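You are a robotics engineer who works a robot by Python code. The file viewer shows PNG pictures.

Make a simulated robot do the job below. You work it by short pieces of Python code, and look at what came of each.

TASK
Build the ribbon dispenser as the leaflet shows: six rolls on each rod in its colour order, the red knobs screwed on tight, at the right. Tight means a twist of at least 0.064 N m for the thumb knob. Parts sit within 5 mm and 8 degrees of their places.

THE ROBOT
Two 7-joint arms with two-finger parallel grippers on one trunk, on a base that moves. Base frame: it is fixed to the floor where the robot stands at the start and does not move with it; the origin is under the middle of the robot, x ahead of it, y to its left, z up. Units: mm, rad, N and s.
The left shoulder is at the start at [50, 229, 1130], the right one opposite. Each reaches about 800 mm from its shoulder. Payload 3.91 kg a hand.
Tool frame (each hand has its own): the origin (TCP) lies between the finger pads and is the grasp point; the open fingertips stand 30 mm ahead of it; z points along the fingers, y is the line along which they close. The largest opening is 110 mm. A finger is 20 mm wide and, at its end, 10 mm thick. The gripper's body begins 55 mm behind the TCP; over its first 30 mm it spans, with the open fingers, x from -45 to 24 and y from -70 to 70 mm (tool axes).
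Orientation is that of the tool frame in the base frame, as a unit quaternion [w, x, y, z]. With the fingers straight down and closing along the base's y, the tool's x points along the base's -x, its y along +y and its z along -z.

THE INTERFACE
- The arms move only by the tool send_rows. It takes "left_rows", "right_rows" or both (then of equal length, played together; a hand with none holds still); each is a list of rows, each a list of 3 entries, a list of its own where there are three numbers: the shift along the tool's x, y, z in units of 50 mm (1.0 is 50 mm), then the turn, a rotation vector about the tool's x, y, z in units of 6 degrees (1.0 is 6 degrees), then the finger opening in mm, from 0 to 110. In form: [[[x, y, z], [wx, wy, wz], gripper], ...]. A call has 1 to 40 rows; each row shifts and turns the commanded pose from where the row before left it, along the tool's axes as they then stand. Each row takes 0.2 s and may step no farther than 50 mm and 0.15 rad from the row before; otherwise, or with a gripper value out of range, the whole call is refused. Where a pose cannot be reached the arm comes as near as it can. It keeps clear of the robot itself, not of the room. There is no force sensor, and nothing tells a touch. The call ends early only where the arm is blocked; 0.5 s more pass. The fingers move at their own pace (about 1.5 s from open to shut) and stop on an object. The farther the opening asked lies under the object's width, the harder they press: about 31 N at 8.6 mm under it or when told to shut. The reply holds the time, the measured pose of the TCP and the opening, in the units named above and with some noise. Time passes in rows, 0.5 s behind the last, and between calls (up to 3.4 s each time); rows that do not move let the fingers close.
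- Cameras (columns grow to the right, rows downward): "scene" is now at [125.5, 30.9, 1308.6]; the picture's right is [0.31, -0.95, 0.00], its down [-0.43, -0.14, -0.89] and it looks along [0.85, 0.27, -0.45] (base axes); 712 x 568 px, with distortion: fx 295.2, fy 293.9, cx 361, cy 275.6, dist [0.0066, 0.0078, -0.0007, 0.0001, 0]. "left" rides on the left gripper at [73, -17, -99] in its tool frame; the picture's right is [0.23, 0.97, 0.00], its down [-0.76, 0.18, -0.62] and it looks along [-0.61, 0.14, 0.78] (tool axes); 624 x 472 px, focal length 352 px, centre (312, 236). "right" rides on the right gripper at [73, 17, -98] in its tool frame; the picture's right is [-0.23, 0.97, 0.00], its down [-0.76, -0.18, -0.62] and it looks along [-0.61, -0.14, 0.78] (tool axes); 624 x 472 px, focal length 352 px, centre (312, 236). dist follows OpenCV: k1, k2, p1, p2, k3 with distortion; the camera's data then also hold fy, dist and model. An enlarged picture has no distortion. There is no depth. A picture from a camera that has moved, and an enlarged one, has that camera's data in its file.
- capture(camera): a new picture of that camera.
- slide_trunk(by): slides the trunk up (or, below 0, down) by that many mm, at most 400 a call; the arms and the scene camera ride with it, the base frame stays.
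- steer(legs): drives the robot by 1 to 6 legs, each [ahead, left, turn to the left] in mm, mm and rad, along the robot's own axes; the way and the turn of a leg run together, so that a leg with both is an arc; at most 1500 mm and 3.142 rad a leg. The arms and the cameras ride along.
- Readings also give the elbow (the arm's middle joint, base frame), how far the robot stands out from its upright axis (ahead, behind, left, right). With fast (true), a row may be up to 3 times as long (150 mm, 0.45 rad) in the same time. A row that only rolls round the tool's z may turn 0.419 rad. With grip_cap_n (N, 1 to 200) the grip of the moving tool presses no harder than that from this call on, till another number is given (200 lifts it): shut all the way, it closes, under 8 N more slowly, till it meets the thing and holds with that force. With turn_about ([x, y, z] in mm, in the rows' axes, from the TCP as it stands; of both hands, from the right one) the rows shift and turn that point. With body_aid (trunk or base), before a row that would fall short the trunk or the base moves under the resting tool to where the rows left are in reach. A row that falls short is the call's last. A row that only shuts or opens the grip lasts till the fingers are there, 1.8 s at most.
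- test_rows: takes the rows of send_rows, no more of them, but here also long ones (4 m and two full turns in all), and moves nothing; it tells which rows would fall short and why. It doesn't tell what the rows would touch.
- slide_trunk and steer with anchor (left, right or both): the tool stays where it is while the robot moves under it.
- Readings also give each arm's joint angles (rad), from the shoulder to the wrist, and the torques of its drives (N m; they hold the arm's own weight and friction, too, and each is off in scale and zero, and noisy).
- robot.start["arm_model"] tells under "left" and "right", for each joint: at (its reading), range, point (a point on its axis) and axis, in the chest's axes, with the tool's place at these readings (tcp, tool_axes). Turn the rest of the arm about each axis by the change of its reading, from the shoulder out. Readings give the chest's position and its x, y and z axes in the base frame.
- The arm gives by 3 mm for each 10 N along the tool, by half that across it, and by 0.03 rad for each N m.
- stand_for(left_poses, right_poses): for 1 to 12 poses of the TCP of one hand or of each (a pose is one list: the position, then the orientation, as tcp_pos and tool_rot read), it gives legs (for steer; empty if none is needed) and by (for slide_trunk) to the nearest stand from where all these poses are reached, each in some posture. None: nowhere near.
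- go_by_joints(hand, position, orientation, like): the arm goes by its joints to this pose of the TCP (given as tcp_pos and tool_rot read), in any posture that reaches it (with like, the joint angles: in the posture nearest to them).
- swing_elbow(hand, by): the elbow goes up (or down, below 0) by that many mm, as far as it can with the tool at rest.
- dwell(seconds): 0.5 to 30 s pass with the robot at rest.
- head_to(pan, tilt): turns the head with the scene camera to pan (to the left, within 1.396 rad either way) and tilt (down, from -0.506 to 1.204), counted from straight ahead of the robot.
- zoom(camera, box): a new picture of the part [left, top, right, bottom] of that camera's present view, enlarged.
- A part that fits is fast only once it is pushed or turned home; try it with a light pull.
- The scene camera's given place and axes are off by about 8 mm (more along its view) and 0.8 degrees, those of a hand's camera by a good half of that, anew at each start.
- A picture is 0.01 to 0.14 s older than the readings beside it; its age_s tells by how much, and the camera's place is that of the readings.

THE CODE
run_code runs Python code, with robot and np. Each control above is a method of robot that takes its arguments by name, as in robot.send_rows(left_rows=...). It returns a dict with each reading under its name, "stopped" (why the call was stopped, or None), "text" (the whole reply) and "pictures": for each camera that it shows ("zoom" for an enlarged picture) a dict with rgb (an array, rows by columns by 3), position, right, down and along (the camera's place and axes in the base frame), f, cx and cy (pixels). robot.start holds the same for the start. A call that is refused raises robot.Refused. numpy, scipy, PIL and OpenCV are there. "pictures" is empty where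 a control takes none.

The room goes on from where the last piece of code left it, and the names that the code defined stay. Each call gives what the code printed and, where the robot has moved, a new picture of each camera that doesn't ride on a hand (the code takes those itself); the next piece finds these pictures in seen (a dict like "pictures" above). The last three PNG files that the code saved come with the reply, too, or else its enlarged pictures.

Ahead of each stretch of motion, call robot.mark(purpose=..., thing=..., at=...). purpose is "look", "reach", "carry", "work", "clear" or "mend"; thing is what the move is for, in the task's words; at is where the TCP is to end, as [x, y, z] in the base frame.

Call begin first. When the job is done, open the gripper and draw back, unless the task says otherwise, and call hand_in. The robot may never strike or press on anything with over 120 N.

Request:
begin()

```text
The code runs in /workdir/runs/start0.
t: 0.0
left_tcp_pos: [402.8, 392.5, 1105.1]
left_tool_rot: [0.0, 0.0, 1.0, 0.0]
left_opening: 109.5
left_joint angles: [-0.264, 2.169, 0.372, 1.747, 2.147, -1.52, 0.354]
left_joint torques: [7.29, 8.29, 4.82, -3.18, 0.09, 0.09, -0.08]
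left_elbow: [115.7, 481.4, 1298.0]
right_tcp_pos: [351.8, -26.3, 1087.3]
right_tool_rot: [0.001, 0.001, 1.0, 0.0]
right_opening: 110.0
right_joint angles: [1.787, 0.347, -1.312, 1.88, -1.267, 1.817, -1.545]
right_joint torques: [11.25, -0.05, 4.87, -1.49, 0.07, -0.02, 0.14]
right_elbow: [341.4, -313.7, 1197.9]
trunk travel left (down, up): [-350.0, 153.0]
robot x, y, heading: [1.2, -3.7, 0.001]
stands out: [448.0, 295.0, 552.0, 376.0]
chest position: [0.1, 0.6, 1129.3]
chest axes: [[1.0, 0.0, 0.0], [0.0, 1.0, 0.0], [0.0, 0.0, 1.0]]
head pan, tilt: [0.311, 0.466]
at 0 s; pictures: scene
```

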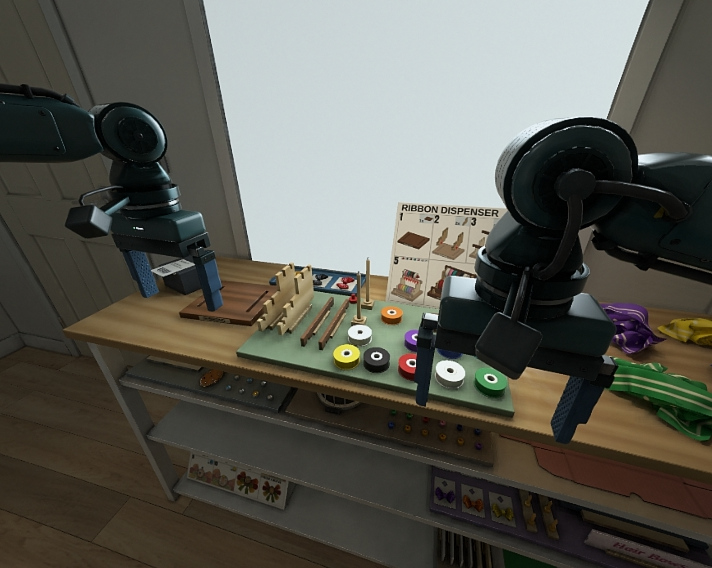

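```python
import json
from PIL import Image
print({k:(v if k not in('pictures','text') else None) for k,v in robot.start.items()})
def save(p,name):
    Image.fromarray(np.asarray(p['rgb']).astype(np.uint8)).save(name)
r=robot.zoom(camera='scene',box=[380,195,510,315]); z=r['pictures']['zoom']; print({k:v for k,v in z.items() if k!='rgb'}, z['rgb'].shape); save(z,'a.png')
r=robot.capture(camera='left'); save(r['pictures']['left'],'b.png')
r=robot.capture(camera='right'); save(r['pictures']['right'],'c.png')
print(r['text'])
```

```text
{'stopped': None, 'text': None, 't': 0.0, 'left_tcp_pos': [402.8, 392.5, 1105.1], 'left_tool_rot': [0.0, 0.0, 1.0, 0.0], 'left_opening': 109.5, 'left_joint angles': [-0.264, 2.169, 0.372, 1.747, 2.147, -1.52, 0.354], 'left_joint torques': [7.29, 8.29, 4.82, -3.18, 0.09, 0.09, -0.08], 'left_elbow': [115.7, 481.4, 1298.0], 'right_tcp_pos': [351.8, -26.3, 1087.3], 'right_tool_rot': [0.001, 0.001, 1.0, 0.0], 'right_opening': 110.0, 'right_joint angles': [1.787, 0.347, -1.312, 1.88, -1.267, 1.817, -1.545], 'right_joint torques': [11.25, -0.05, 4.87, -1.49, 0.07, -0.02, 0.14], 'right_elbow': [341.4, -313.7, 1197.9], 'trunk travel left (down, up)': [-350.0, 153.0], 'robot x, y, heading': [1.2, -3.7, 0.001], 'stands out': [448.0, 295.0, 552.0, 376.0], 'chest position': [0.1, 0.6, 1129.3], 'chest axes': [[1.0, 0.0, 0.0], [0.0, 1.0, 0.0], [0.0, 0.0, 1.0]], 'head pan, tilt': [0.311, 0.466], 'pictures': None, 'arm_model': {'left': {'at': [-0.26424, 2.16997, 0.37193, 1.74673, 2.14693, -1.52088, 0.3543], 'range': [[-1.15192, 2.96706], [-0.40143, 2.56563], [-2.56563, 2.56563], [0.03491, 2.51327], [-2.86234, 2.86234], [-2.00713, 2.00713], [-3.00197, 3.00197]], 'point': [[50.0, 164.6, 0.0], [50.0, 229.0, 0.0], [63.7, 305.8, 50.6], [115.2, 480.9, 169.7], [211.5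, 463.2, 175.8], [402.6, 392.6, 165.6], [402.6, 392.6, 110.6]], 'axis': [[0.0, -1.0, 0.0], [0.9653, 0.0, -0.2612], [-0.1473, -0.8258, -0.5443], [0.1497, 0.5254, -0.8376], [-0.9368, 0.3462, 0.0497], [-0.3467, -0.938, 0.0], [-0.0001, 0.0001, 1.0]], 'slides': [False, False, False, False, False, False, False], 'tcp': [402.6, 392.6, -24.4], 'tool_axes': [[-1.0, -0.0003, -0.0001], [-0.0003, 1.0, -0.0001], [0.0001, -0.0001, -1.0]]}, 'right': {'at': [1.78774, 0.34784, -1.31249, 1.88007, -1.26693, 1.81602, -1.54392], 'range': [[-1.15192, 2.96706], [-0.40143, 2.56563], [-2.56563, 2.56563], [0.03491, 2.51327], [-2.86234, 2.86234], [-2.00713, 2.00713], [-3.00197, 3.00197]], 'point': [[50.0, -164.6, 0.0], [50.0, -229.0, 0.0], [135.4, -260.7, 18.8], [339.9, -316.5, 69.1], [356.6, -224.4, 98.3], [351.5, -26.6, 148.0], [351.5, -26.5, 93.0]], 'axis': [[0.0, -1.0, 0.0], [0.2153, 0.0, -0.9766], [0.9181, -0.3409, 0.2024], [-0.2931, -0.2401, 0.9254], [-0.0252, 0.9696, 0.2436], [-0.9997, -0.026, -0.0001], [0.0, 0.0008, -1.0]], 'slides': [False, False, False, False, False, False, False], 'tcp': [351.5, -26.4, -42.0], 'tool_axes': [[-1.0, 0.0009, 0.0], [0.0009, 1.0, 0.0008], [0.0, 0.0008, -1.0]]}}}
{'position': array([ 125.5,   30.9, 1308.6]), 'right': array([ 0.306, -0.952,  0.   ]), 'down': array([-0.4271, -0.1372, -0.8938]), 'along': array([ 0.8509,  0.2734, -0.4486]), 'f': 1399.5, 'cx': -41.6, 'cy': 383.2, 'age_s': 0.037} (571, 712, 3)
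taken
at 0 s; pictures: a.png, b.png, c.png
```

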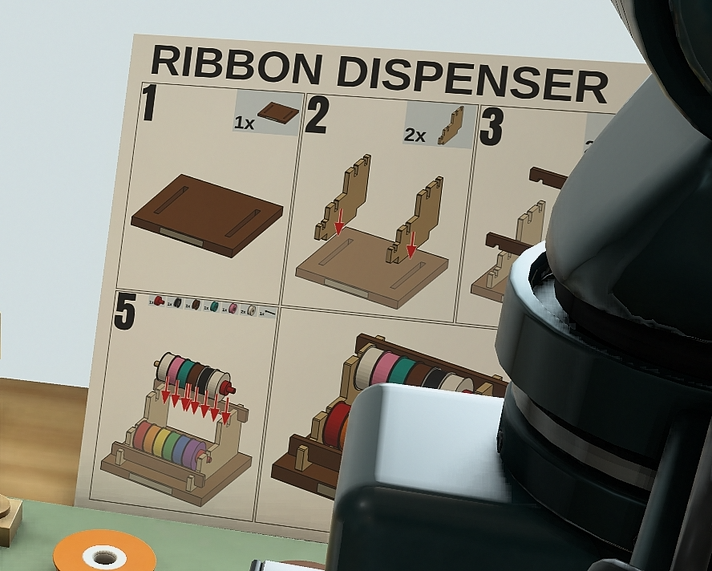

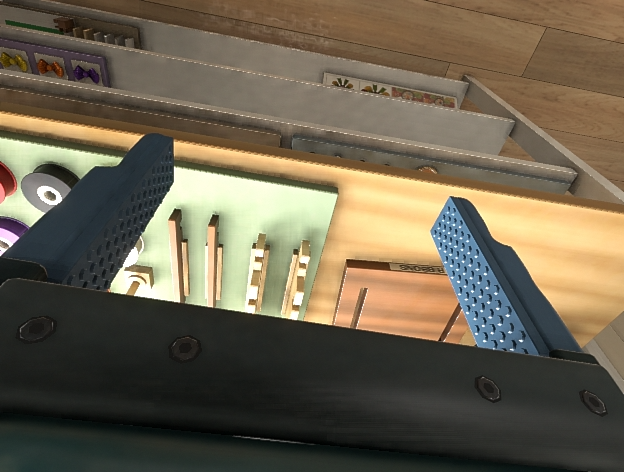

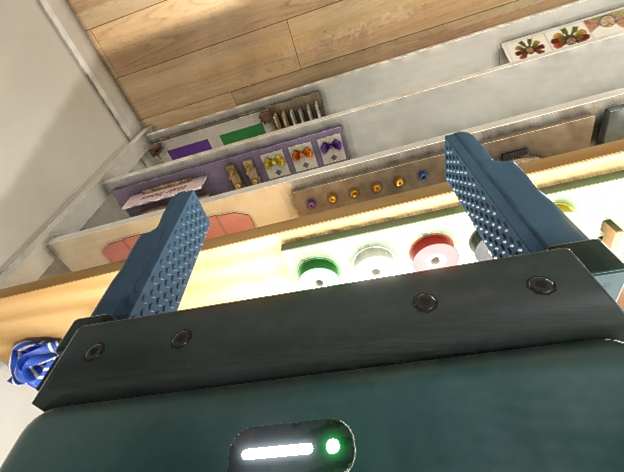

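```python
def zoom(box,name,cam='scene'):
    r=robot.zoom(camera=cam,box=list(map(int,box))); z=r['pictures']['zoom']; save(z,name); return z
Z0=zoom([165,240,325,368],'a.png')
Z1=zoom([290,245,410,341],'b.png')
Z2=zoom([320,290,520,430],'c.png')
```

```text
at 0 s; pictures: a.png, b.png, c.png
```

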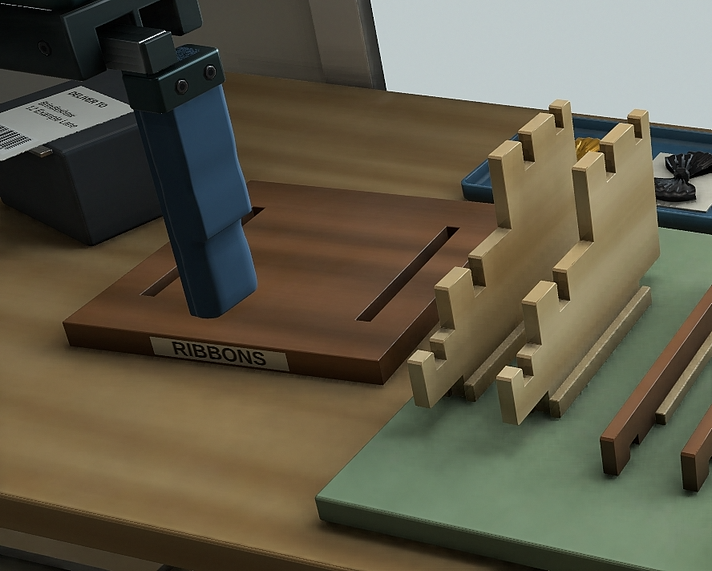

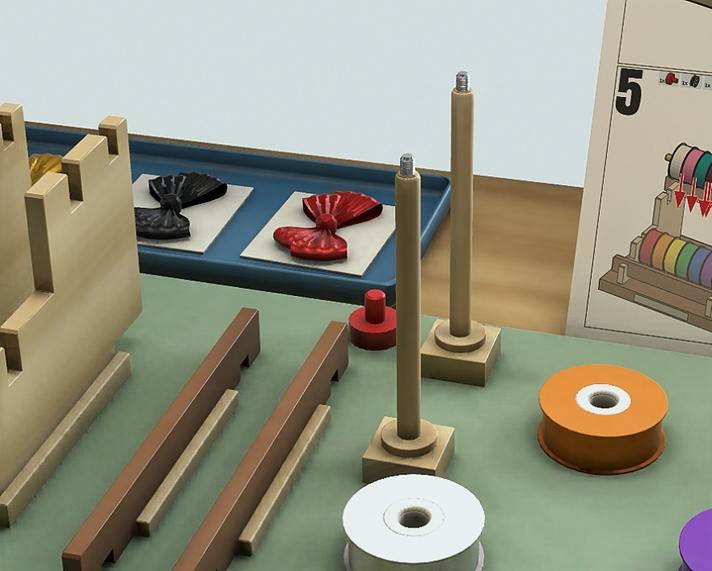

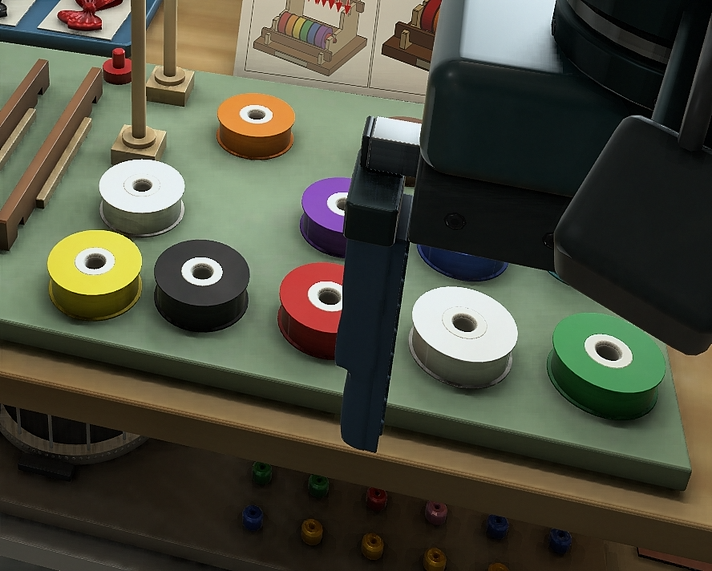

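```python
import cv2
from scipy.spatial.transform import Rotation as Rot
np.set_printoptions(precision=2,suppress=True,linewidth=160)
def cap(cam,name=None):
    p=robot.capture(camera=cam)['pictures'][cam]
    if name: save(p,name)
    return p
def ray(p,uv):
    u,v=uv
    fx=p['f']; fy=p.get('fy',fx)
    x=(u-p['cx'])/fx; y=(v-p['cy'])/fy
    if p.get('dist') is not None:
        K=np.array([[fx,0,p['cx']],[0,fy,p['cy']],[0,0,1.]])
        x,y=cv2.undistortPoints(np.array([[[u,v]]],float),K,np.array(p['dist'],float))[0,0]
    d=x*np.array(p['right'])+y*np.array(p['down'])+np.array(p['along'])
    return np.array(p['position'],float),d/np.linalg.norm(d)
def onz(p,uv,z):
    o,d=ray(p,uv); return o+d*(z-o[2])/d[2]
def proj(p,X):
    X=np.atleast_2d(np.array(X,float))-np.array(p['position'])
    c=np.stack([X@np.array(p['right']),X@np.array(p['down']),X@np.array(p['along'])],1)
    fx=p['f']; fy=p.get('fy',fx)
    if p.get('dist') is not None:
        K=np.array([[fx,0,p['cx']],[0,fy,p['cy']],[0,0,1.]])
        return cv2.projectPoints(c,np.zeros(3),np.zeros(3),K,np.array(p['dist'],float))[0][:,0].squeeze()
    return np.stack([p['cx']+fx*c[:,0]/c[:,2],p['cy']+fy*c[:,1]/c[:,2]],1).squeeze()
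def tri(*obs):
    A=np.zeros((3,3));b=np.zeros(3);R=[]
    for p,uv in obs:
        o,d=ray(p,uv);M=np.eye(3)-np.outer(d,d);A+=M;b+=M@o;R.append((o,M))
    X=np.linalg.solve(A,b)
    return X,[round(float(np.linalg.norm(M@(X-o))),1) for o,M in R]
L0=cap('left');R0=cap('right');S0=cap('scene')
print({k:v for k,v in S0.items() if k!='rgb'})
print({k:v for k,v in L0.items() if k!='rgb'})
print('mat corner',tri((Z0,(316,497)),(L0,(338,192))))
print('base corner',tri((Z0,(381,361)),(L0,(346,261))))
print('green roll',tri((Z2,(607,350)),(R0,(319,283))))
print('white roll',tri((Z2,(464,323)),(R0,(376,272))))
print('red roll',tri((Z2,(328,297)),(R0,(435,260))))
print('black roll',tri((Z2,(201,271)),(L0,(49,195))))
ZL0=zoom([140,170,400,366],'a.png','left')
```

```text
{'position': array([ 125.5,   30.9, 1308.6]), 'right': array([ 0.31, -0.95,  0.  ]), 'down': array([-0.43, -0.14, -0.89]), 'along': array([ 0.85,  0.27, -0.45]), 'f': 295.2, 'cx': 361.0, 'cy': 275.6, 'fy': 293.9, 'dist': array([ 0.01,  0.01, -0.  ,  0.  ,  0.  ]), 'model': 'radial', 'age_s': 0.037}
{'position': array([ 329.7,  375.2, 1206. ]), 'right': array([-0.23,  0.97, -0.  ]), 'down': array([0.76, 0.18, 0.62]), 'along': array([ 0.61,  0.14, -0.78]), 'f': 352.0, 'cx': 312.0, 'cy': 236.0, 'age_s': 0.021}
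mat corner (array([527.63, 451.27, 862.23]), [0.2, 0.2])
base corner (array([629.2 , 489.18, 864.78]), [2.9, 2.9])
green roll (array([496.23, -54.46, 971.11]), [0.7, 0.7])
white roll (array([566.63,  -2.31, 901.93]), [2.5, 2.5])
red roll (array([598.04,  71.3 , 868.72]), [3.7, 3.7])
black roll (array([588.91, 145.59, 882.32]), [1.4, 1.4])
at 0 s; pictures: a.png
```

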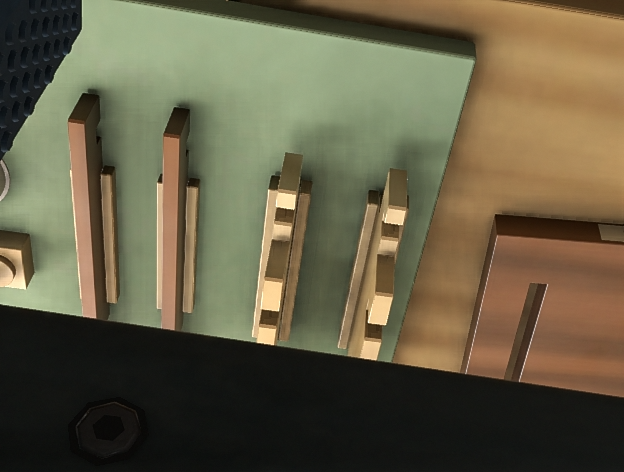

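```python
from scipy.spatial.transform import Slerp
def q2R(q): return Rot.from_quat([q[1],q[2],q[3],q[0]])
def R2q(R):
    q=R.as_quat(); return [float(q[3]),float(q[0]),float(q[1]),float(q[2])]
def Rxyz(x=None,y=None,z=None):
    n=lambda v:np.array(v,float)/np.linalg.norm(v)
    z=n(z)
    if y is None: x=n(np.array(x,float)-z*np.dot(x,z)); y=np.cross(z,x)
    else: y=n(np.array(y,float)-z*np.dot(y,z)); x=np.cross(y,z)
    return Rot.from_matrix(np.stack([x,y,z],1))
DOWN=q2R([0,0,1,0])
def down(yaw=0,pitch=0):
    # yaw about base z (deg); pitch>0 leans the fingers ahead (away from the robot)
    return Rot.from_euler('z',yaw,degrees=True)*Rot.from_euler('y',-pitch,degrees=True)*DOWN
ST={'last':robot.start}
CMD={h:[np.array(robot.start[h+'_tcp_pos'],float),q2R(robot.start[h+'_tool_rot']),110.] for h in('left','right')}
def meas(h,r=None):
    r=r or ST['last']; return np.array(r[h+'_tcp_pos'],float),q2R(r[h+'_tool_rot']),r[h+'_opening']
def sync(h):
    p,R,g=meas(h); CMD[h][0]=p; CMD[h][1]=R
def W(p=None,R=None,g=None,v=45,w=0.135,r=30,hold=0,gat=(0,1)): return dict(p=p,R=R,g=g,v=v,w=w,r=r,hold=hold,gat=gat)
def _curve(P0,wps):
    # dense samples: pos, rot, grip, time cost
    pts=[(P0[0],P0[1],P0[2])]
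    for w in wps:
        a=pts[-1]; pts.append((a[0] if w['p'] is None else np.array(w['p'],float),a[1] if w['R'] is None else w['R'],a[2] if w['g'] is None else float(w['g'])))
    n=len(wps)
    def at(i,s):
        a,b=pts[i],pts[i+1]
        return a[0]+(b[0]-a[0])*s, a[1]*Rot.from_rotvec((a[1].inv()*b[1]).as_rotvec()*s)
    def gr(i,s):
        g0,g1=wps[i]['gat']; t=np.clip((s-g0)/max(g1-g0,1e-6),0,1); return pts[i][2]+(pts[i+1][2]-pts[i][2])*t
    L=[max(np.linalg.norm(pts[i+1][0]-pts[i][0]),300*(pts[i][1].inv()*pts[i+1][1]).magnitude(),1e-6) for i in range(n)]
    fo=[min(wps[i]['r']/L[i],0.5) if i<n-1 else 0 for i in range(n)]
    fi=[0]+[min(wps[i-1]['r']/L[i],0.5) for i in range(1,n)]
    out=[]
    for i in range(n):
        for s in np.linspace(fi[i],1-fo[i],40):
            p,R=at(i,s); out.append((p,R,gr(i,s),wps[i]['v'],wps[i]['w']))
        if i<n-1 and fo[i]>0:
            for t in np.linspace(0,1,22)[1:-1]:
                pa,Ra=at(i,1-fo[i]+fo[i]*t); pb,Rb=at(i+1,fi[i+1]*t)
                j=i if t<.5 else i+1
                g=gr(i,1-fo[i]+fo[i]*2*t) if t<.5 else gr(i+1,fi[i+1]*(2*t-1))
                out.append((pa+(pb-pa)*t,Ra*Rot.from_rotvec((Ra.inv()*Rb).as_rotvec()*t),g,wps[i]['v']*(1-t)+wps[i+1]['v']*t,wps[j]['w']))
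    return out
def plan(P0,wps,acc=22.,nrows=None):
    # split at holds
    poses=[];cur=list(P0);seg=[]
    for k,w in enumerate(wps):
        seg.append(w)
        if w['hold'] or k==len(wps)-1:
            c=_curve(cur,seg); seg=[]
            dp=np.array([np.linalg.norm(c[i+1][0]-c[i][0]) for i in range(len(c)-1)])
            Rs=Rot.concatenate([x[1] for x in c]); da=(Rs[:-1].inv()*Rs[1:]).magnitude()
            ds=np.maximum(np.maximum(dp,da*330),1e-9)
            tm=np.maximum(np.maximum(dp/np.array([x[3] for x in c[1:]]),da/np.array([x[4] for x in c[1:]])),1e-12)
            vm=ds/tm; vm[ds<1e-6]=1e3
            v=np.concatenate([[6.],np.minimum(vm[:-1],vm[1:]),[3.]])
            for i in range(len(ds)): v[i+1]=min(v[i+1],np.sqrt(v[i]**2+2*acc*ds[i]))
            for i in range(len(ds)-1,-1,-1): v[i]=min(v[i],np.sqrt(v[i+1]**2+2*acc*ds[i]))
            T=np.concatenate([[0],np.cumsum(np.maximum(ds/((v[:-1]+v[1:])/2),tm)+1e-9)])
            N=max(1,int(np.ceil(T[-1]-1e-3)))
            if nrows: N=max(N,nrows)
            for t in np.linspace(0,T[-1],N+1)[1:]:
                i=min(np.searchsorted(T,t,'right')-1,len(c)-2); s=np.clip((t-T[i])/(T[i+1]-T[i]),0,1)
                a,b=c[i],c[i+1]
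                poses.append([a[0]+(b[0]-a[0])*s,a[1]*Rot.from_rotvec((a[1].inv()*b[1]).as_rotvec()*s),a[2]+(b[2]-a[2])*s])
            poses[-1]=[c[-1][0],c[-1][1],c[-1][2]]
            cur=poses[-1]
            poses+= [list(cur)]*(int(w['hold'])-1 if w['hold'] else 0)
    return poses
def torows(P0,poses):
    rows=[];a=P0
    for b in poses:
        d=a[1].inv().apply(b[0]-a[0])/50; w=np.degrees((a[1].inv()*b[1]).as_rotvec())/6
        rows.append([[round(float(x),5) for x in d],[round(float(x),5) for x in w],round(float(np.clip(b[2],0,110)),2)]); a=b
    return rows
def status(hs=('left','right')):
    r=ST['last']
    for h in hs:
        p,R,g=meas(h); e=np.degrees((R*CMD[h][1].inv()).as_rotvec())
        print(h,'t',r['t'],'pos',p,'err',p-CMD[h][0],'roterr',e,'open',g,'| q',r[h+'_joint angles'],'elb',r[h+'_elbow'],'tq',r[h+'_joint torques'])
def play(PL=None,PR=None,quiet=False,**kw):
    P={h:x for h,x in(('left',PL),('right',PR)) if x}
    n=max(len(x) for x in P.values())
    for h in P: P[h]=P[h]+[P[h][-1]]*(n-len(P[h]))
    for i in range(0,n,40):
        a={h+'_rows':torows(CMD[h],P[h][i:i+40]) for h in P}
        r=robot.send_rows(**a,**kw); ST['last']=r
        for h in P: CMD[h]=list(P[h][i:i+40][-1])
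        if r['stopped']:
            print('STOPPED',r['stopped']); print(r['text']); status(P); raise RuntimeError('stopped')
    if not quiet: status(P)
    return r
def move(h,*wps,quiet=False,acc=22.,**kw):
    ps=plan(CMD[h],wps,acc)
    return play(**{'PL' if h=='left' else 'PR':ps},quiet=quiet,**kw)
def test(h,*wps,P0=None):
    ps=plan(CMD[h],wps)
    k=int(np.ceil(len(ps)/40)); ps=ps[::-1][::k][::-1]
    r=robot.test_rows(**{h+'_rows':torows(CMD[h],ps)}); print(len(ps),'rows:',r['text']); return r
def mark(purpose,thing,at): robot.mark(purpose=purpose,thing=thing,at=[round(float(x),1) for x in at])
test('right',W([350,-290,1087],DOWN))
mark('look','leaflet',[350,-290,1087])
r=move('right',W([350,-290,1087],DOWN))
print(r['text'], r['pictures'].keys())
```

```text
8 rows: every row is in reach
right t 2.1 pos [ 350.3 -290.6 1088.1] err [ 0.3 -0.6  1.1] roterr [ 0.11 -0.11  0.  ] open 110.0 | q [1.813, 1.194, -1.323, 2.094, -1.239, 1.925, -2.171] elb [176.5, -510.6, 1169.1] tq [7.67, -2.64, 4.26, -1.64, 0.01, 0.04, 0.23]
t: 2.1
left_tcp_pos: [402.8, 392.5, 1105.1]
left_tool_rot: [0.0, 0.0, 1.0, 0.0]
left_opening: 109.5
left_joint angles: [-0.265, 2.169, 0.372, 1.747, 2.147, -1.52, 0.354]
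left_joint torques: [7.35, 8.54, 4.8, -3.03, 0.07, 0.11, -0.07]
left_elbow: [115.7, 481.4, 1298.0]
right_tcp_pos: [350.3, -290.6, 1088.1]
right_tool_rot: [0.001, 0.0, 1.0, 0.001]
right_opening: 110.0
right_joint angles: [1.813, 1.194, -1.323, 2.094, -1.239, 1.925, -2.171]
right_joint torques: [7.67, -2.64, 4.26, -1.64, 0.01, 0.04, 0.23]
right_elbow: [176.5, -510.6, 1169.1]
right joints allow a turn about the tool's z of: [5.236, -0.873]
trunk travel left (down, up): [-350.0, 153.0]
robot x, y, heading: [1.2, -3.7, 0.001]
stands out: [448.0, 295.0, 552.0, 576.0]
chest position: [0.1, 0.6, 1129.5]
chest axes: [[1.0, 0.0, 0.0], [0.0, 1.0, 0.0], [0.0, 0.0, 1.0]]
head pan, tilt: [0.311, 0.466] dict_keys([])
at 2 s; pictures: scene
```

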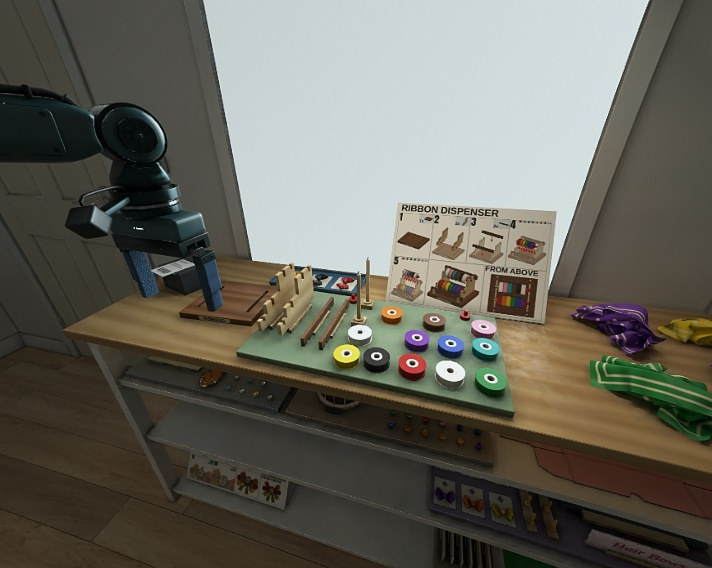

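```python
zoom([460,205,562,272],'a.png'); zoom([420,255,490,311],'b.png'); zoom([478,260,553,322],'c.png')
```

```text
at 2 s; pictures: a.png, b.png, c.png
```

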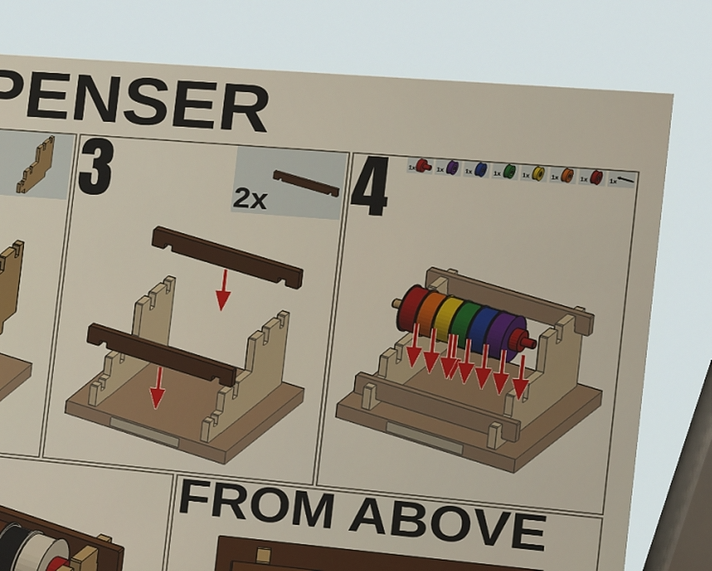

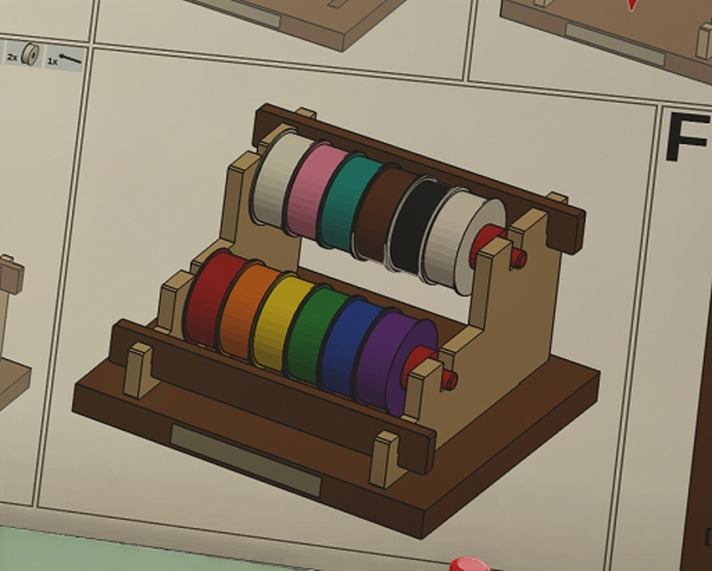

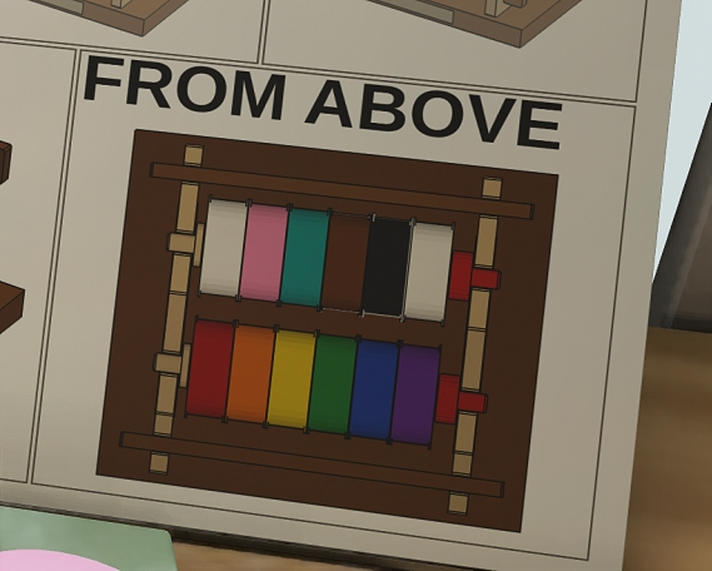

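```python
A={}
A['base']=zoom([170,255,290,351],'t.png')
A['sides']=zoom([235,255,355,351],'a.png')
A['rods']=zoom([310,250,430,346],'t.png')
A['r1']=zoom([320,295,440,391],'b.png')
A['r2']=zoom([410,300,545,408],'c.png')
A['leaf']=zoom([380,195,570,345],'t.png')
A['full']=cap('scene')
```

```text
at 2 s; pictures: b.png, c.png, t.png
```

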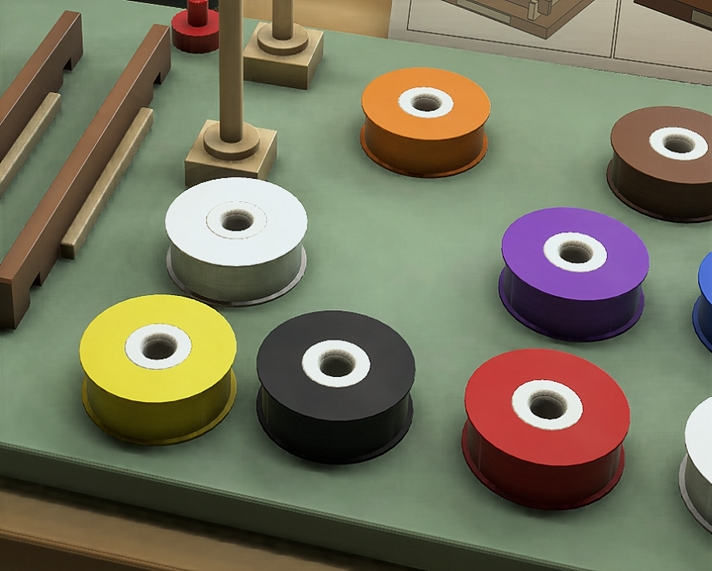

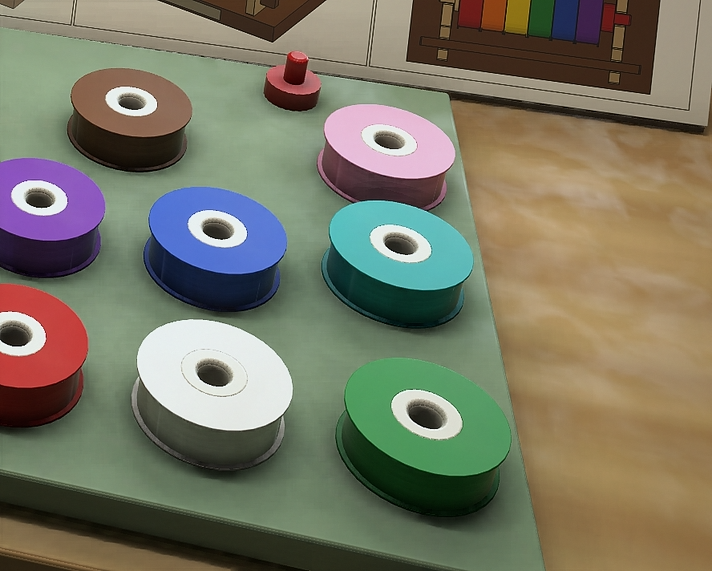

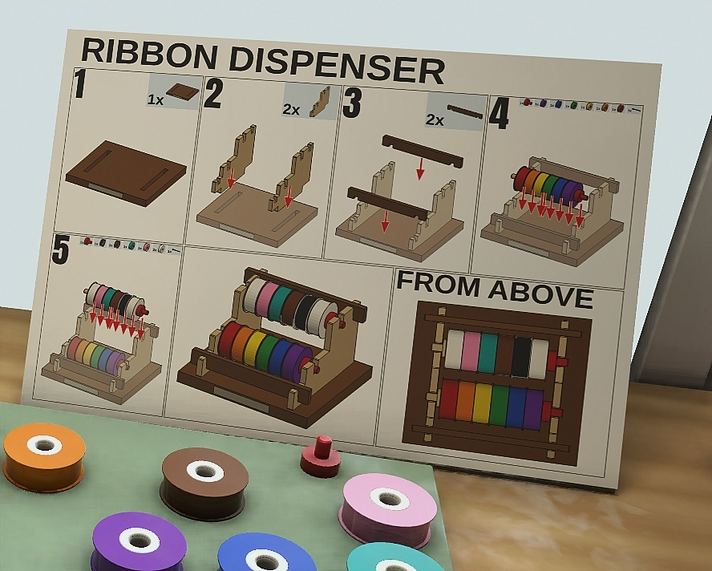

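```python
zm=862
rolls0={'orange':('r1',(426,103)),'white1':('r1',(237,220)),'yellow':('r1',(158,347)),'black':('r1',(336,364)),'red':('r1',(547,405)),'purple':('r1',(575,252)),
'brown':('r2',(131,101)),'blue':('r2',(217,229)),'teal':('r2',(401,244)),'pink':('r2',(389,140)),'white2':('r2',(214,373)),'green':('r2',(427,414))}
for k,(n,uv) in rolls0.items(): print(k,onz(A[n],uv,zm+24))
print('diam',np.linalg.norm(onz(A['r1'],(463,405),zm+24)-onz(A['r1'],(630,410),zm+24)))
print('knob2',onz(A['r2'],(292,84),zm+12),'knob1',onz(Z1,(374,318),zm+12))
print('rod1',onz(Z1,(408,433),zm+20),'rod2',onz(Z1,(460,333),zm+20))
for uv in [(381,361),(62,322),(250,180)]: print('base',onz(Z0,uv,864))
for uv in [(356,320),(368,322),(448,227),(460,228),(141,296)]: print('slot',onz(Z0,uv,864))
for uv in [(472,402),(557,418),(652,305),(617,476),(697,491)]: print('foot',onz(Z0,uv,zm))
for uv in [(22,403),(618,493)]: print('leaf',onz(A['leaf'],uv,850))
for uv in [(64,331),(712,470)]: print('table',onz(A['full'],uv,850))
save(A['sides'],'a.png');save(A['base'],'b.png')
```

```text
orange [751.44 149.38 886.  ]
white1 [649.01 201.88 886.  ]
yellow [571.7  206.08 886.  ]
black [582.57 143.98 886.  ]
red [585.09  70.77 886.  ]
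purple [669.67  73.52 886.  ]
brown [754.43  42.85 886.  ]
blue [671.95   0.18 886.  ]
teal [685.31 -72.11 886.  ]
pink [759.14 -70.73 886.  ]
white2 [587.58  -2.6  886.  ]
green [590.31 -76.06 886.  ]
diam 56.107402515600185
knob2 [811.02 -30.52 874.  ] knob1 [804.14 272.73 874.  ]
rod1 [707.39 223.73 882.  ] rod2 [791.17 225.88 882.  ]
base [634.13 490.79 864.  ]
base [609.25 699.74 864.  ]
base [796.85 722.75 864.  ]
slot [665.56 531.65 864.  ]
slot [665.95 523.35 864.  ]
slot [781.16 544.52 864.  ]
slot [782.47 535.91 864.  ]
slot [647.12 676.8  864.  ]
foot [618.91 420.72 862.  ]
foot [620.75 368.66 862.  ]
foot [738.33 369.56 862.  ]
foot [588.02 315.24 862.  ]
foot [590.13 271.48 862.  ]
leaf [857.58 189.08 850.  ]
leaf [ 868.34 -229.47  850.  ]
table [474.31 920.06 850.  ]
table [ 542.95 -377.45  850.  ]
at 2 s; pictures: a.png, b.png
```

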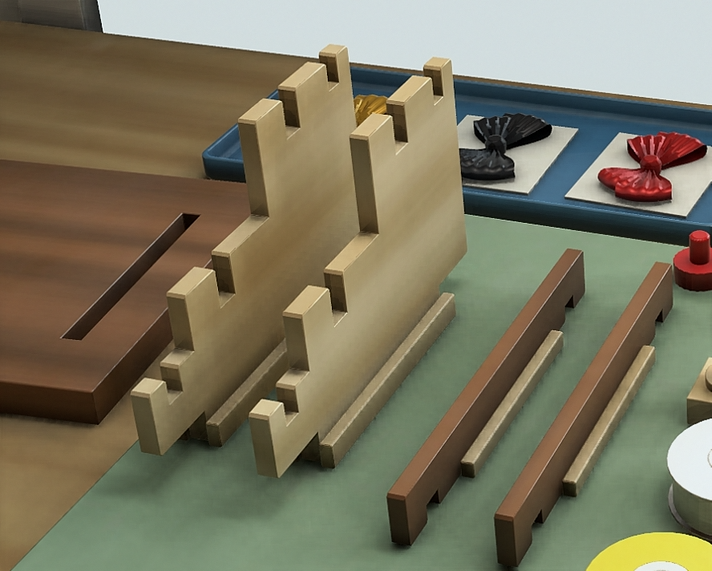

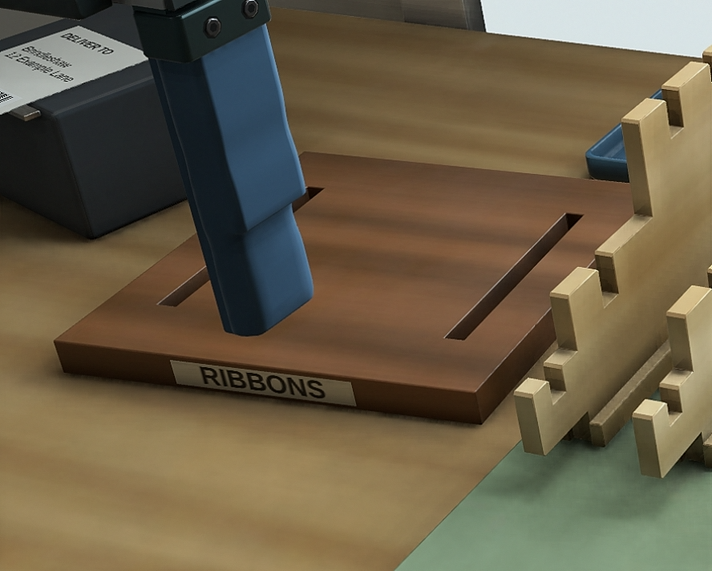

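```python
mark('look','table edge',CMD['right'][0])
r=robot.head_to(pan=0.0,tilt=0.85); ST['last']=r; print(r['text']); print(r['pictures'].keys())
```

```text
t: 3.4
left_tcp_pos: [402.8, 392.5, 1105.1]
left_tool_rot: [0.0, 0.0, 1.0, 0.0]
left_opening: 109.5
left_joint angles: [-0.265, 2.169, 0.372, 1.747, 2.147, -1.52, 0.354]
left_joint torques: [7.52, 8.22, 4.94, -3.17, 0.07, 0.09, -0.1]
left_elbow: [115.7, 481.4, 1298.0]
right_tcp_pos: [350.5, -290.1, 1088.1]
right_tool_rot: [0.001, 0.0, 1.0, 0.0]
right_opening: 110.0
right_joint angles: [1.813, 1.192, -1.325, 2.094, -1.241, 1.927, -2.168]
right_joint torques: [7.8, -2.35, 4.62, -1.46, 0.07, -0.06, 0.09]
right_elbow: [177.4, -506.8, 1168.0]
trunk travel left (down, up): [-350.0, 153.0]
robot x, y, heading: [1.2, -3.7, 0.001]
stands out: [448.0, 295.0, 552.0, 575.0]
chest position: [0.1, 0.6, 1129.5]
chest axes: [[1.0, 0.0, 0.0], [0.0, 1.0, 0.0], [0.0, 0.0, 1.0]]
head pan, tilt: [0.0, 0.85]
dict_keys([])
at 3 s; pictures: scene
```

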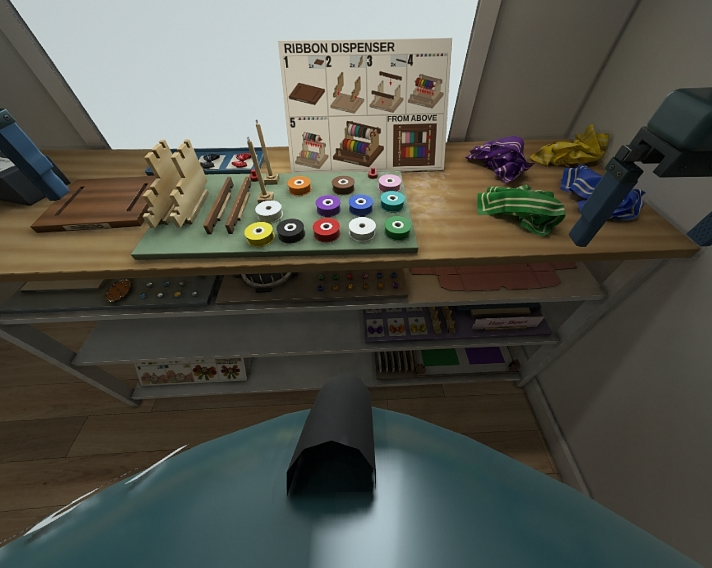

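```python
S1=cap('scene'); print({k:v for k,v in S1.items() if k!='rgb'})
for uv in [(135,404),(521,386)]: print('leg',onz(S1,uv,0))
for uv in [(0,274),(300,262),(695,250)]: print('edge',onz(S1,uv,850))
print(onz(S1,(340,408),900),onz(S1,(340,408),1200))
B={}
B['base']=zoom([25,135,175,255],'t.png');B['sides']=zoom([130,130,260,234],'t.png');B['rods']=zoom([200,112,330,216],'t.png');B['r1']=zoom([235,160,355,256],'t.png');B['r2']=zoom([310,160,430,256],'t.png');B['full']=S1
def P7(p,R): return [*map(float,p),*R2q(R)]
lp=[P7([690,428,975],down(0)),P7([740,690,975],down(7)),P7([680,271,890],down(0)),P7([790,620,990],down(97)),P7([690,610,930],down(97))]
rp=[P7([811,-30,890],down(0)),P7([804,273,890],down(0)),P7([791,226,1045],down(0)),P7([590,-76,880],down(0)),P7([571,206,880],down(0))]
r=robot.stand_for(left_poses=lp,right_poses=rp); print(r['text'])
```

```text
{'position': array([ 114.4,    0. , 1272.6]), 'right': array([ 0., -1.,  0.]), 'down': array([-0.75,  0.  , -0.66]), 'along': array([ 0.66,  0.  , -0.75]), 'f': 295.2, 'cx': 361.0, 'cy': 275.6, 'fy': 293.9, 'dist': array([ 0.01,  0.01, -0.  ,  0.  ,  0.  ]), 'model': 'radial', 'age_s': 0.024}
leg [524.8  931.06   0.  ]
leg [ 597.42 -688.18    0.  ]
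edge [489.12 673.94 850.  ]
edge [521.95 121.15 850.  ]
edge [ 554.25 -673.84  850.  ]
[228.88  25.27 900.  ] [ 136.71    4.92 1200.  ]
legs: [[225.0, 300.0, 0.0]]
by: 0.0
at 3 s; pictures: scene, t.png
```

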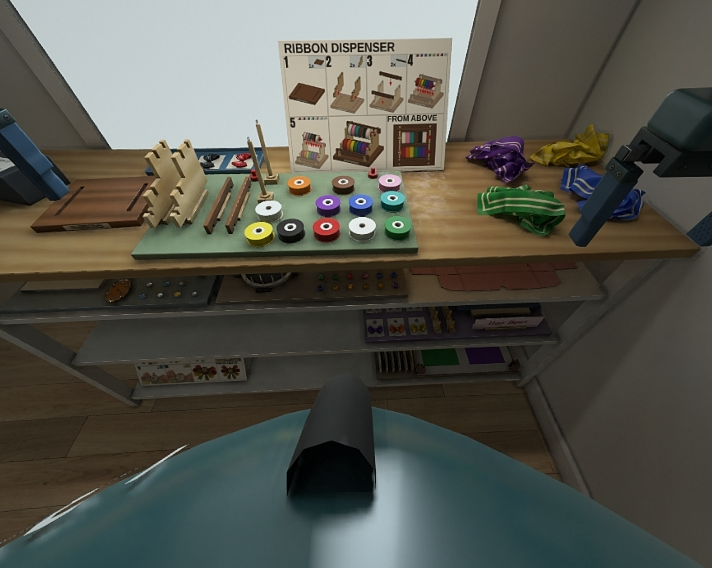

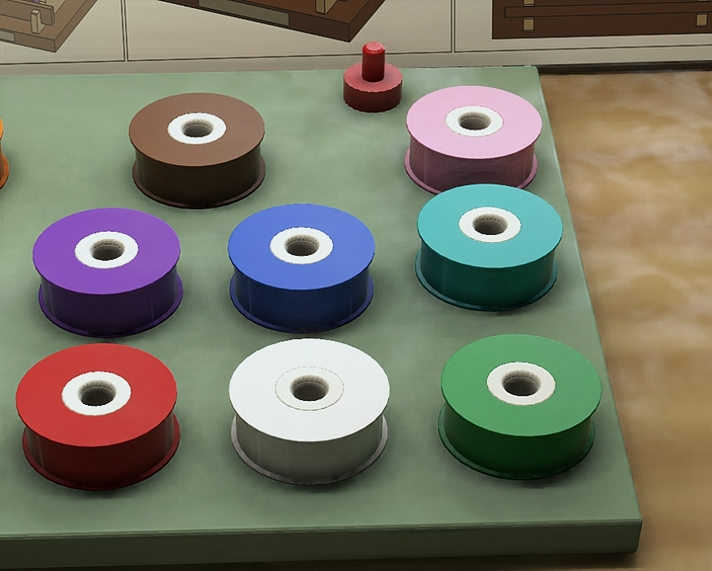

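```python
mark('reach','side panels',[590,715,1105])
r=robot.steer(legs=[[213,296,0.045]]); ST['last']=r; print(r['text'])
sync('left');sync('right')
```

```text
t: 6.7
left_tcp_pos: [599.5, 702.9, 1105.9]
left_tool_rot: [0.0, -0.017, 1.0, 0.0]
left_opening: 109.5
left_joint angles: [-0.265, 2.169, 0.372, 1.747, 2.147, -1.52, 0.354]
left_joint torques: [7.8, 8.2, 4.8, -2.82, 0.02, 0.12, -0.04]
left_elbow: [308.3, 781.6, 1302.0]
right_tcp_pos: [569.2, 20.1, 1086.2]
right_tool_rot: [-0.001, -0.016, 1.0, 0.0]
right_opening: 110.0
right_joint angles: [1.813, 1.192, -1.325, 2.094, -1.241, 1.927, -2.168]
right_joint torques: [7.57, -1.99, 4.63, -1.62, 0.06, -0.07, 0.1]
right_elbow: [404.8, -203.7, 1167.3]
trunk travel left (down, up): [-350.0, 153.0]
robot x, y, heading: [211.9, 299.6, 0.029]
stands out: [447.0, 295.0, 552.0, 576.0]
chest position: [210.4, 297.6, 1131.6]
chest axes: [[0.9995, 0.0323, 0.0003], [-0.0323, 0.9995, 0.0002], [-0.0003, -0.0002, 1.0]]
head pan, tilt: [0.0, 0.85]
at 7 s; pictures: scene
```

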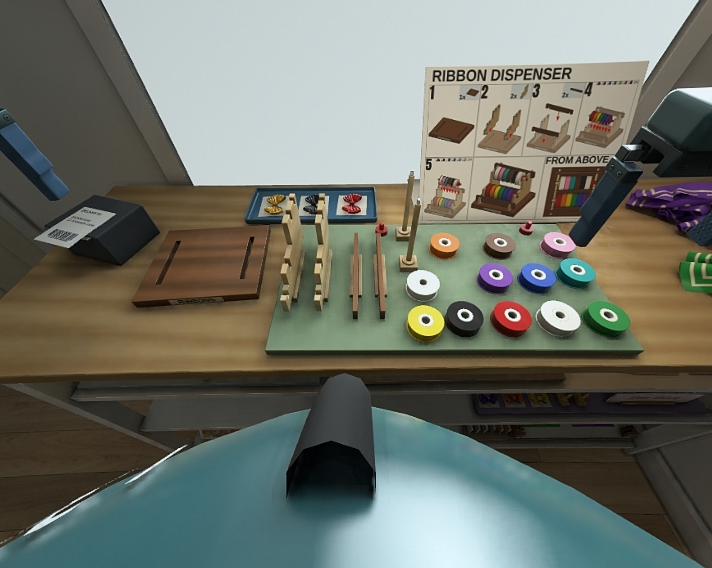

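```python
C={}
C['full']=cap('scene')
C['base']=zoom([128,205,278,325],'a.png');C['sides']=zoom([250,190,410,325],'b.png');C['rods']=zoom([335,165,475,280],'c.png')
C['r1']=zoom([395,222,545,345],'/tmp/r1.png');C['r2']=zoom([485,215,645,350],'/tmp/r2.png')
L1=cap('left');R1=cap('right')
print({k:v for k,v in C['full'].items() if k!='rgb'})
```

```text
{'position': array([ 324.4,  301.5, 1272.7]), 'right': array([ 0.03, -1.  , -0.  ]), 'down': array([-0.75, -0.02, -0.66]), 'along': array([ 0.66,  0.02, -0.75]), 'f': 295.2, 'cx': 361.0, 'cy': 275.6, 'fy': 293.9, 'dist': array([ 0.01,  0.01, -0.  ,  0.  ,  0.  ]), 'model': 'radial', 'age_s': 0.048}
at 7 s; pictures: c.png, r1.png, r2.png
```

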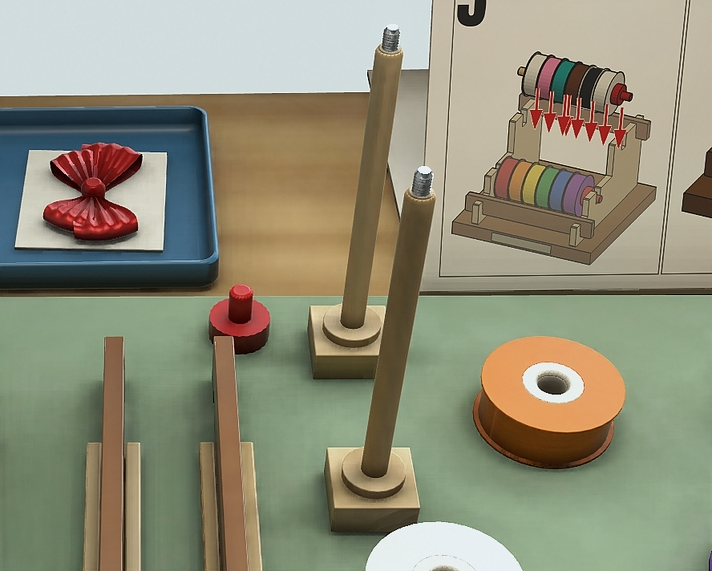

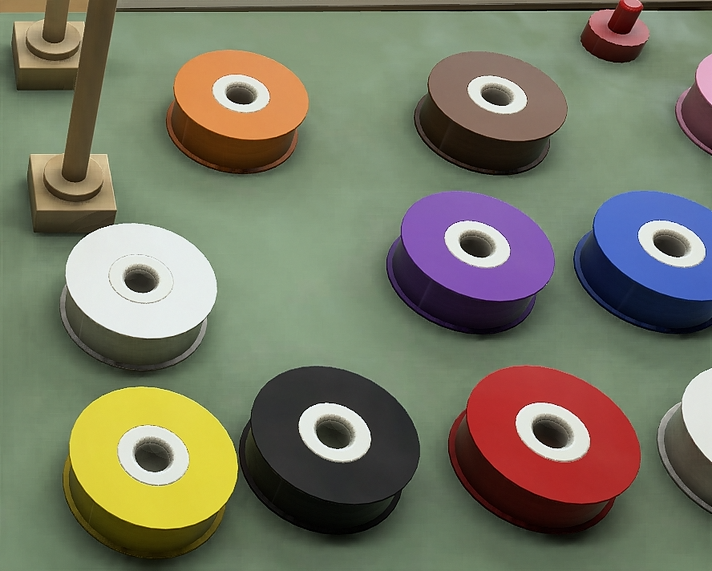

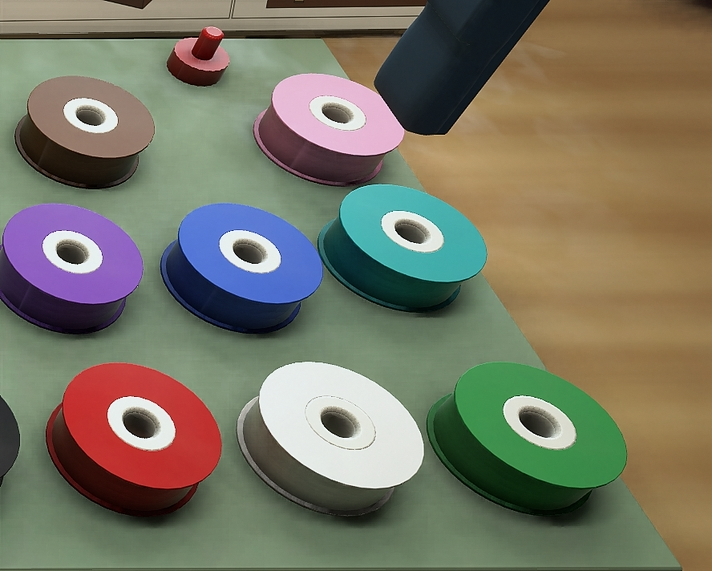

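```python
save(C['base'],'a.png');save(C['sides'],'b.png')
Image.fromarray(np.hstack([L1['rgb'],R1['rgb']])).save('c.png')
```

```text
at 7 s; pictures: a.png, b.png, c.png
```

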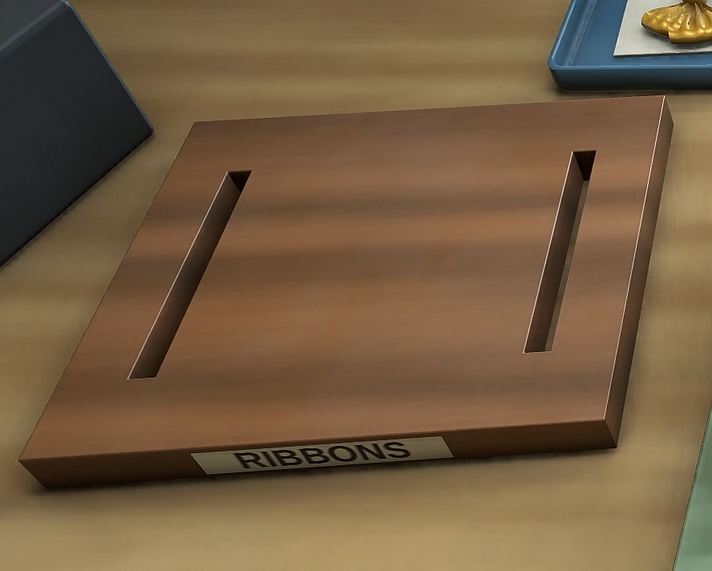

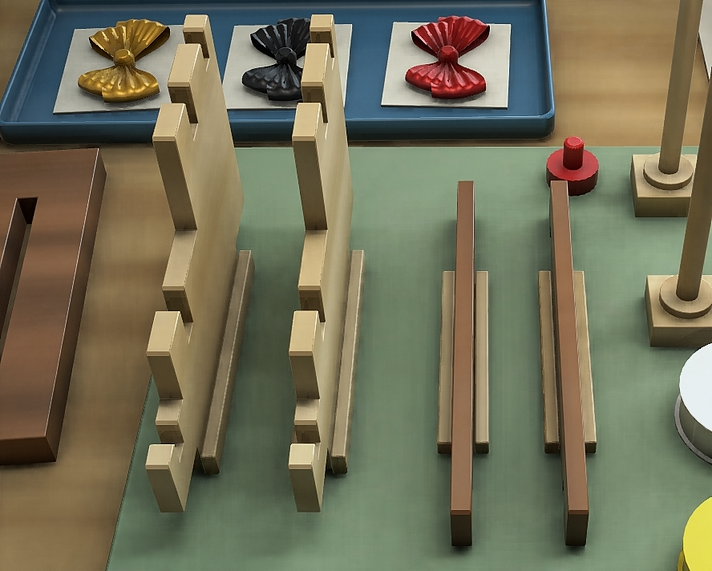

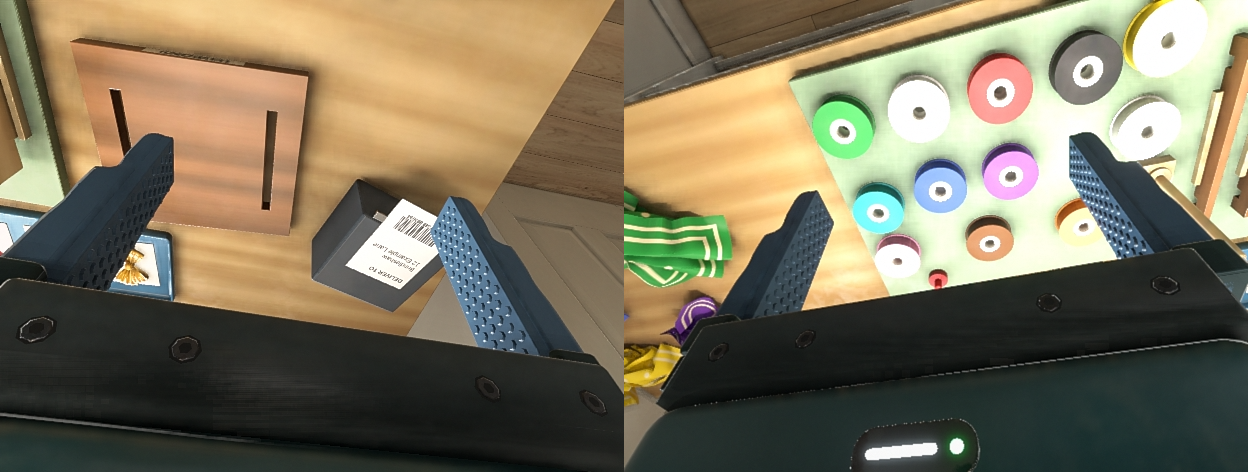

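```python
CL={};CR={}
CL['base']=zoom([55,30,335,242],'a.png','left')
CR['r1']=zoom([175,60,445,264],'b.png','right')
CR['r2']=zoom([340,0,624,215],'c.png','right')
CR['r3']=zoom([230,190,410,326],'/tmp/t.png','right')
CL['full']=L1;CR['full']=R1
```

```text
at 7 s; pictures: b.png, c.png, t.png
```

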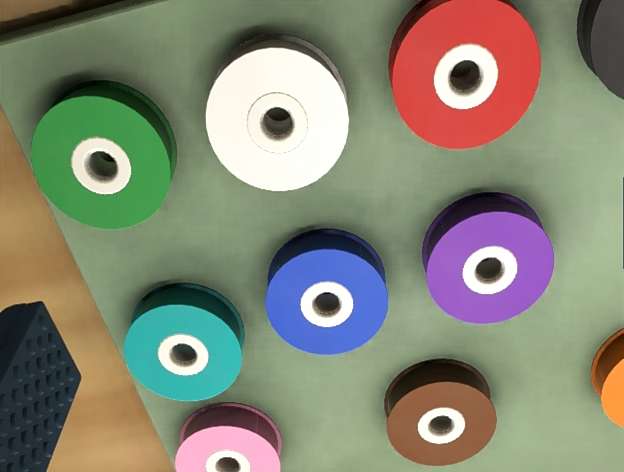

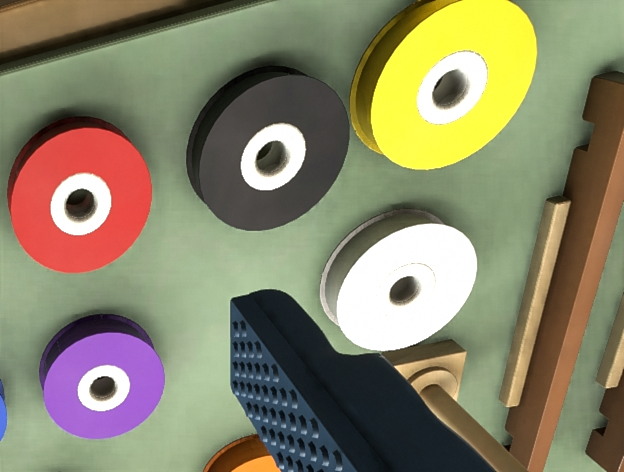

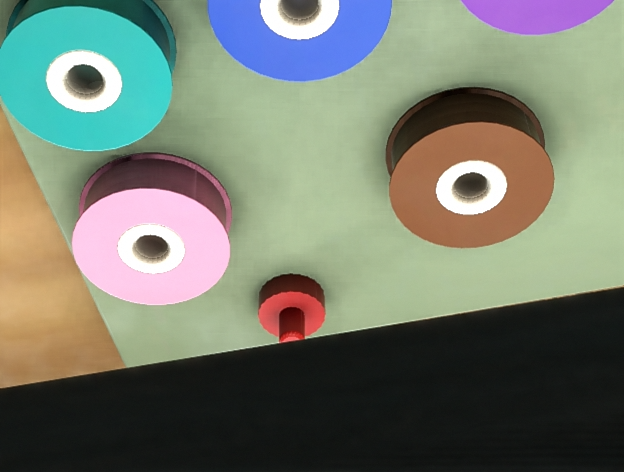

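```python
save(CL['base'],'a.png');save(B['base'],'b.png');save(B['rods'],'c.png')
```

```text
at 7 s; pictures: a.png, b.png, c.png
```

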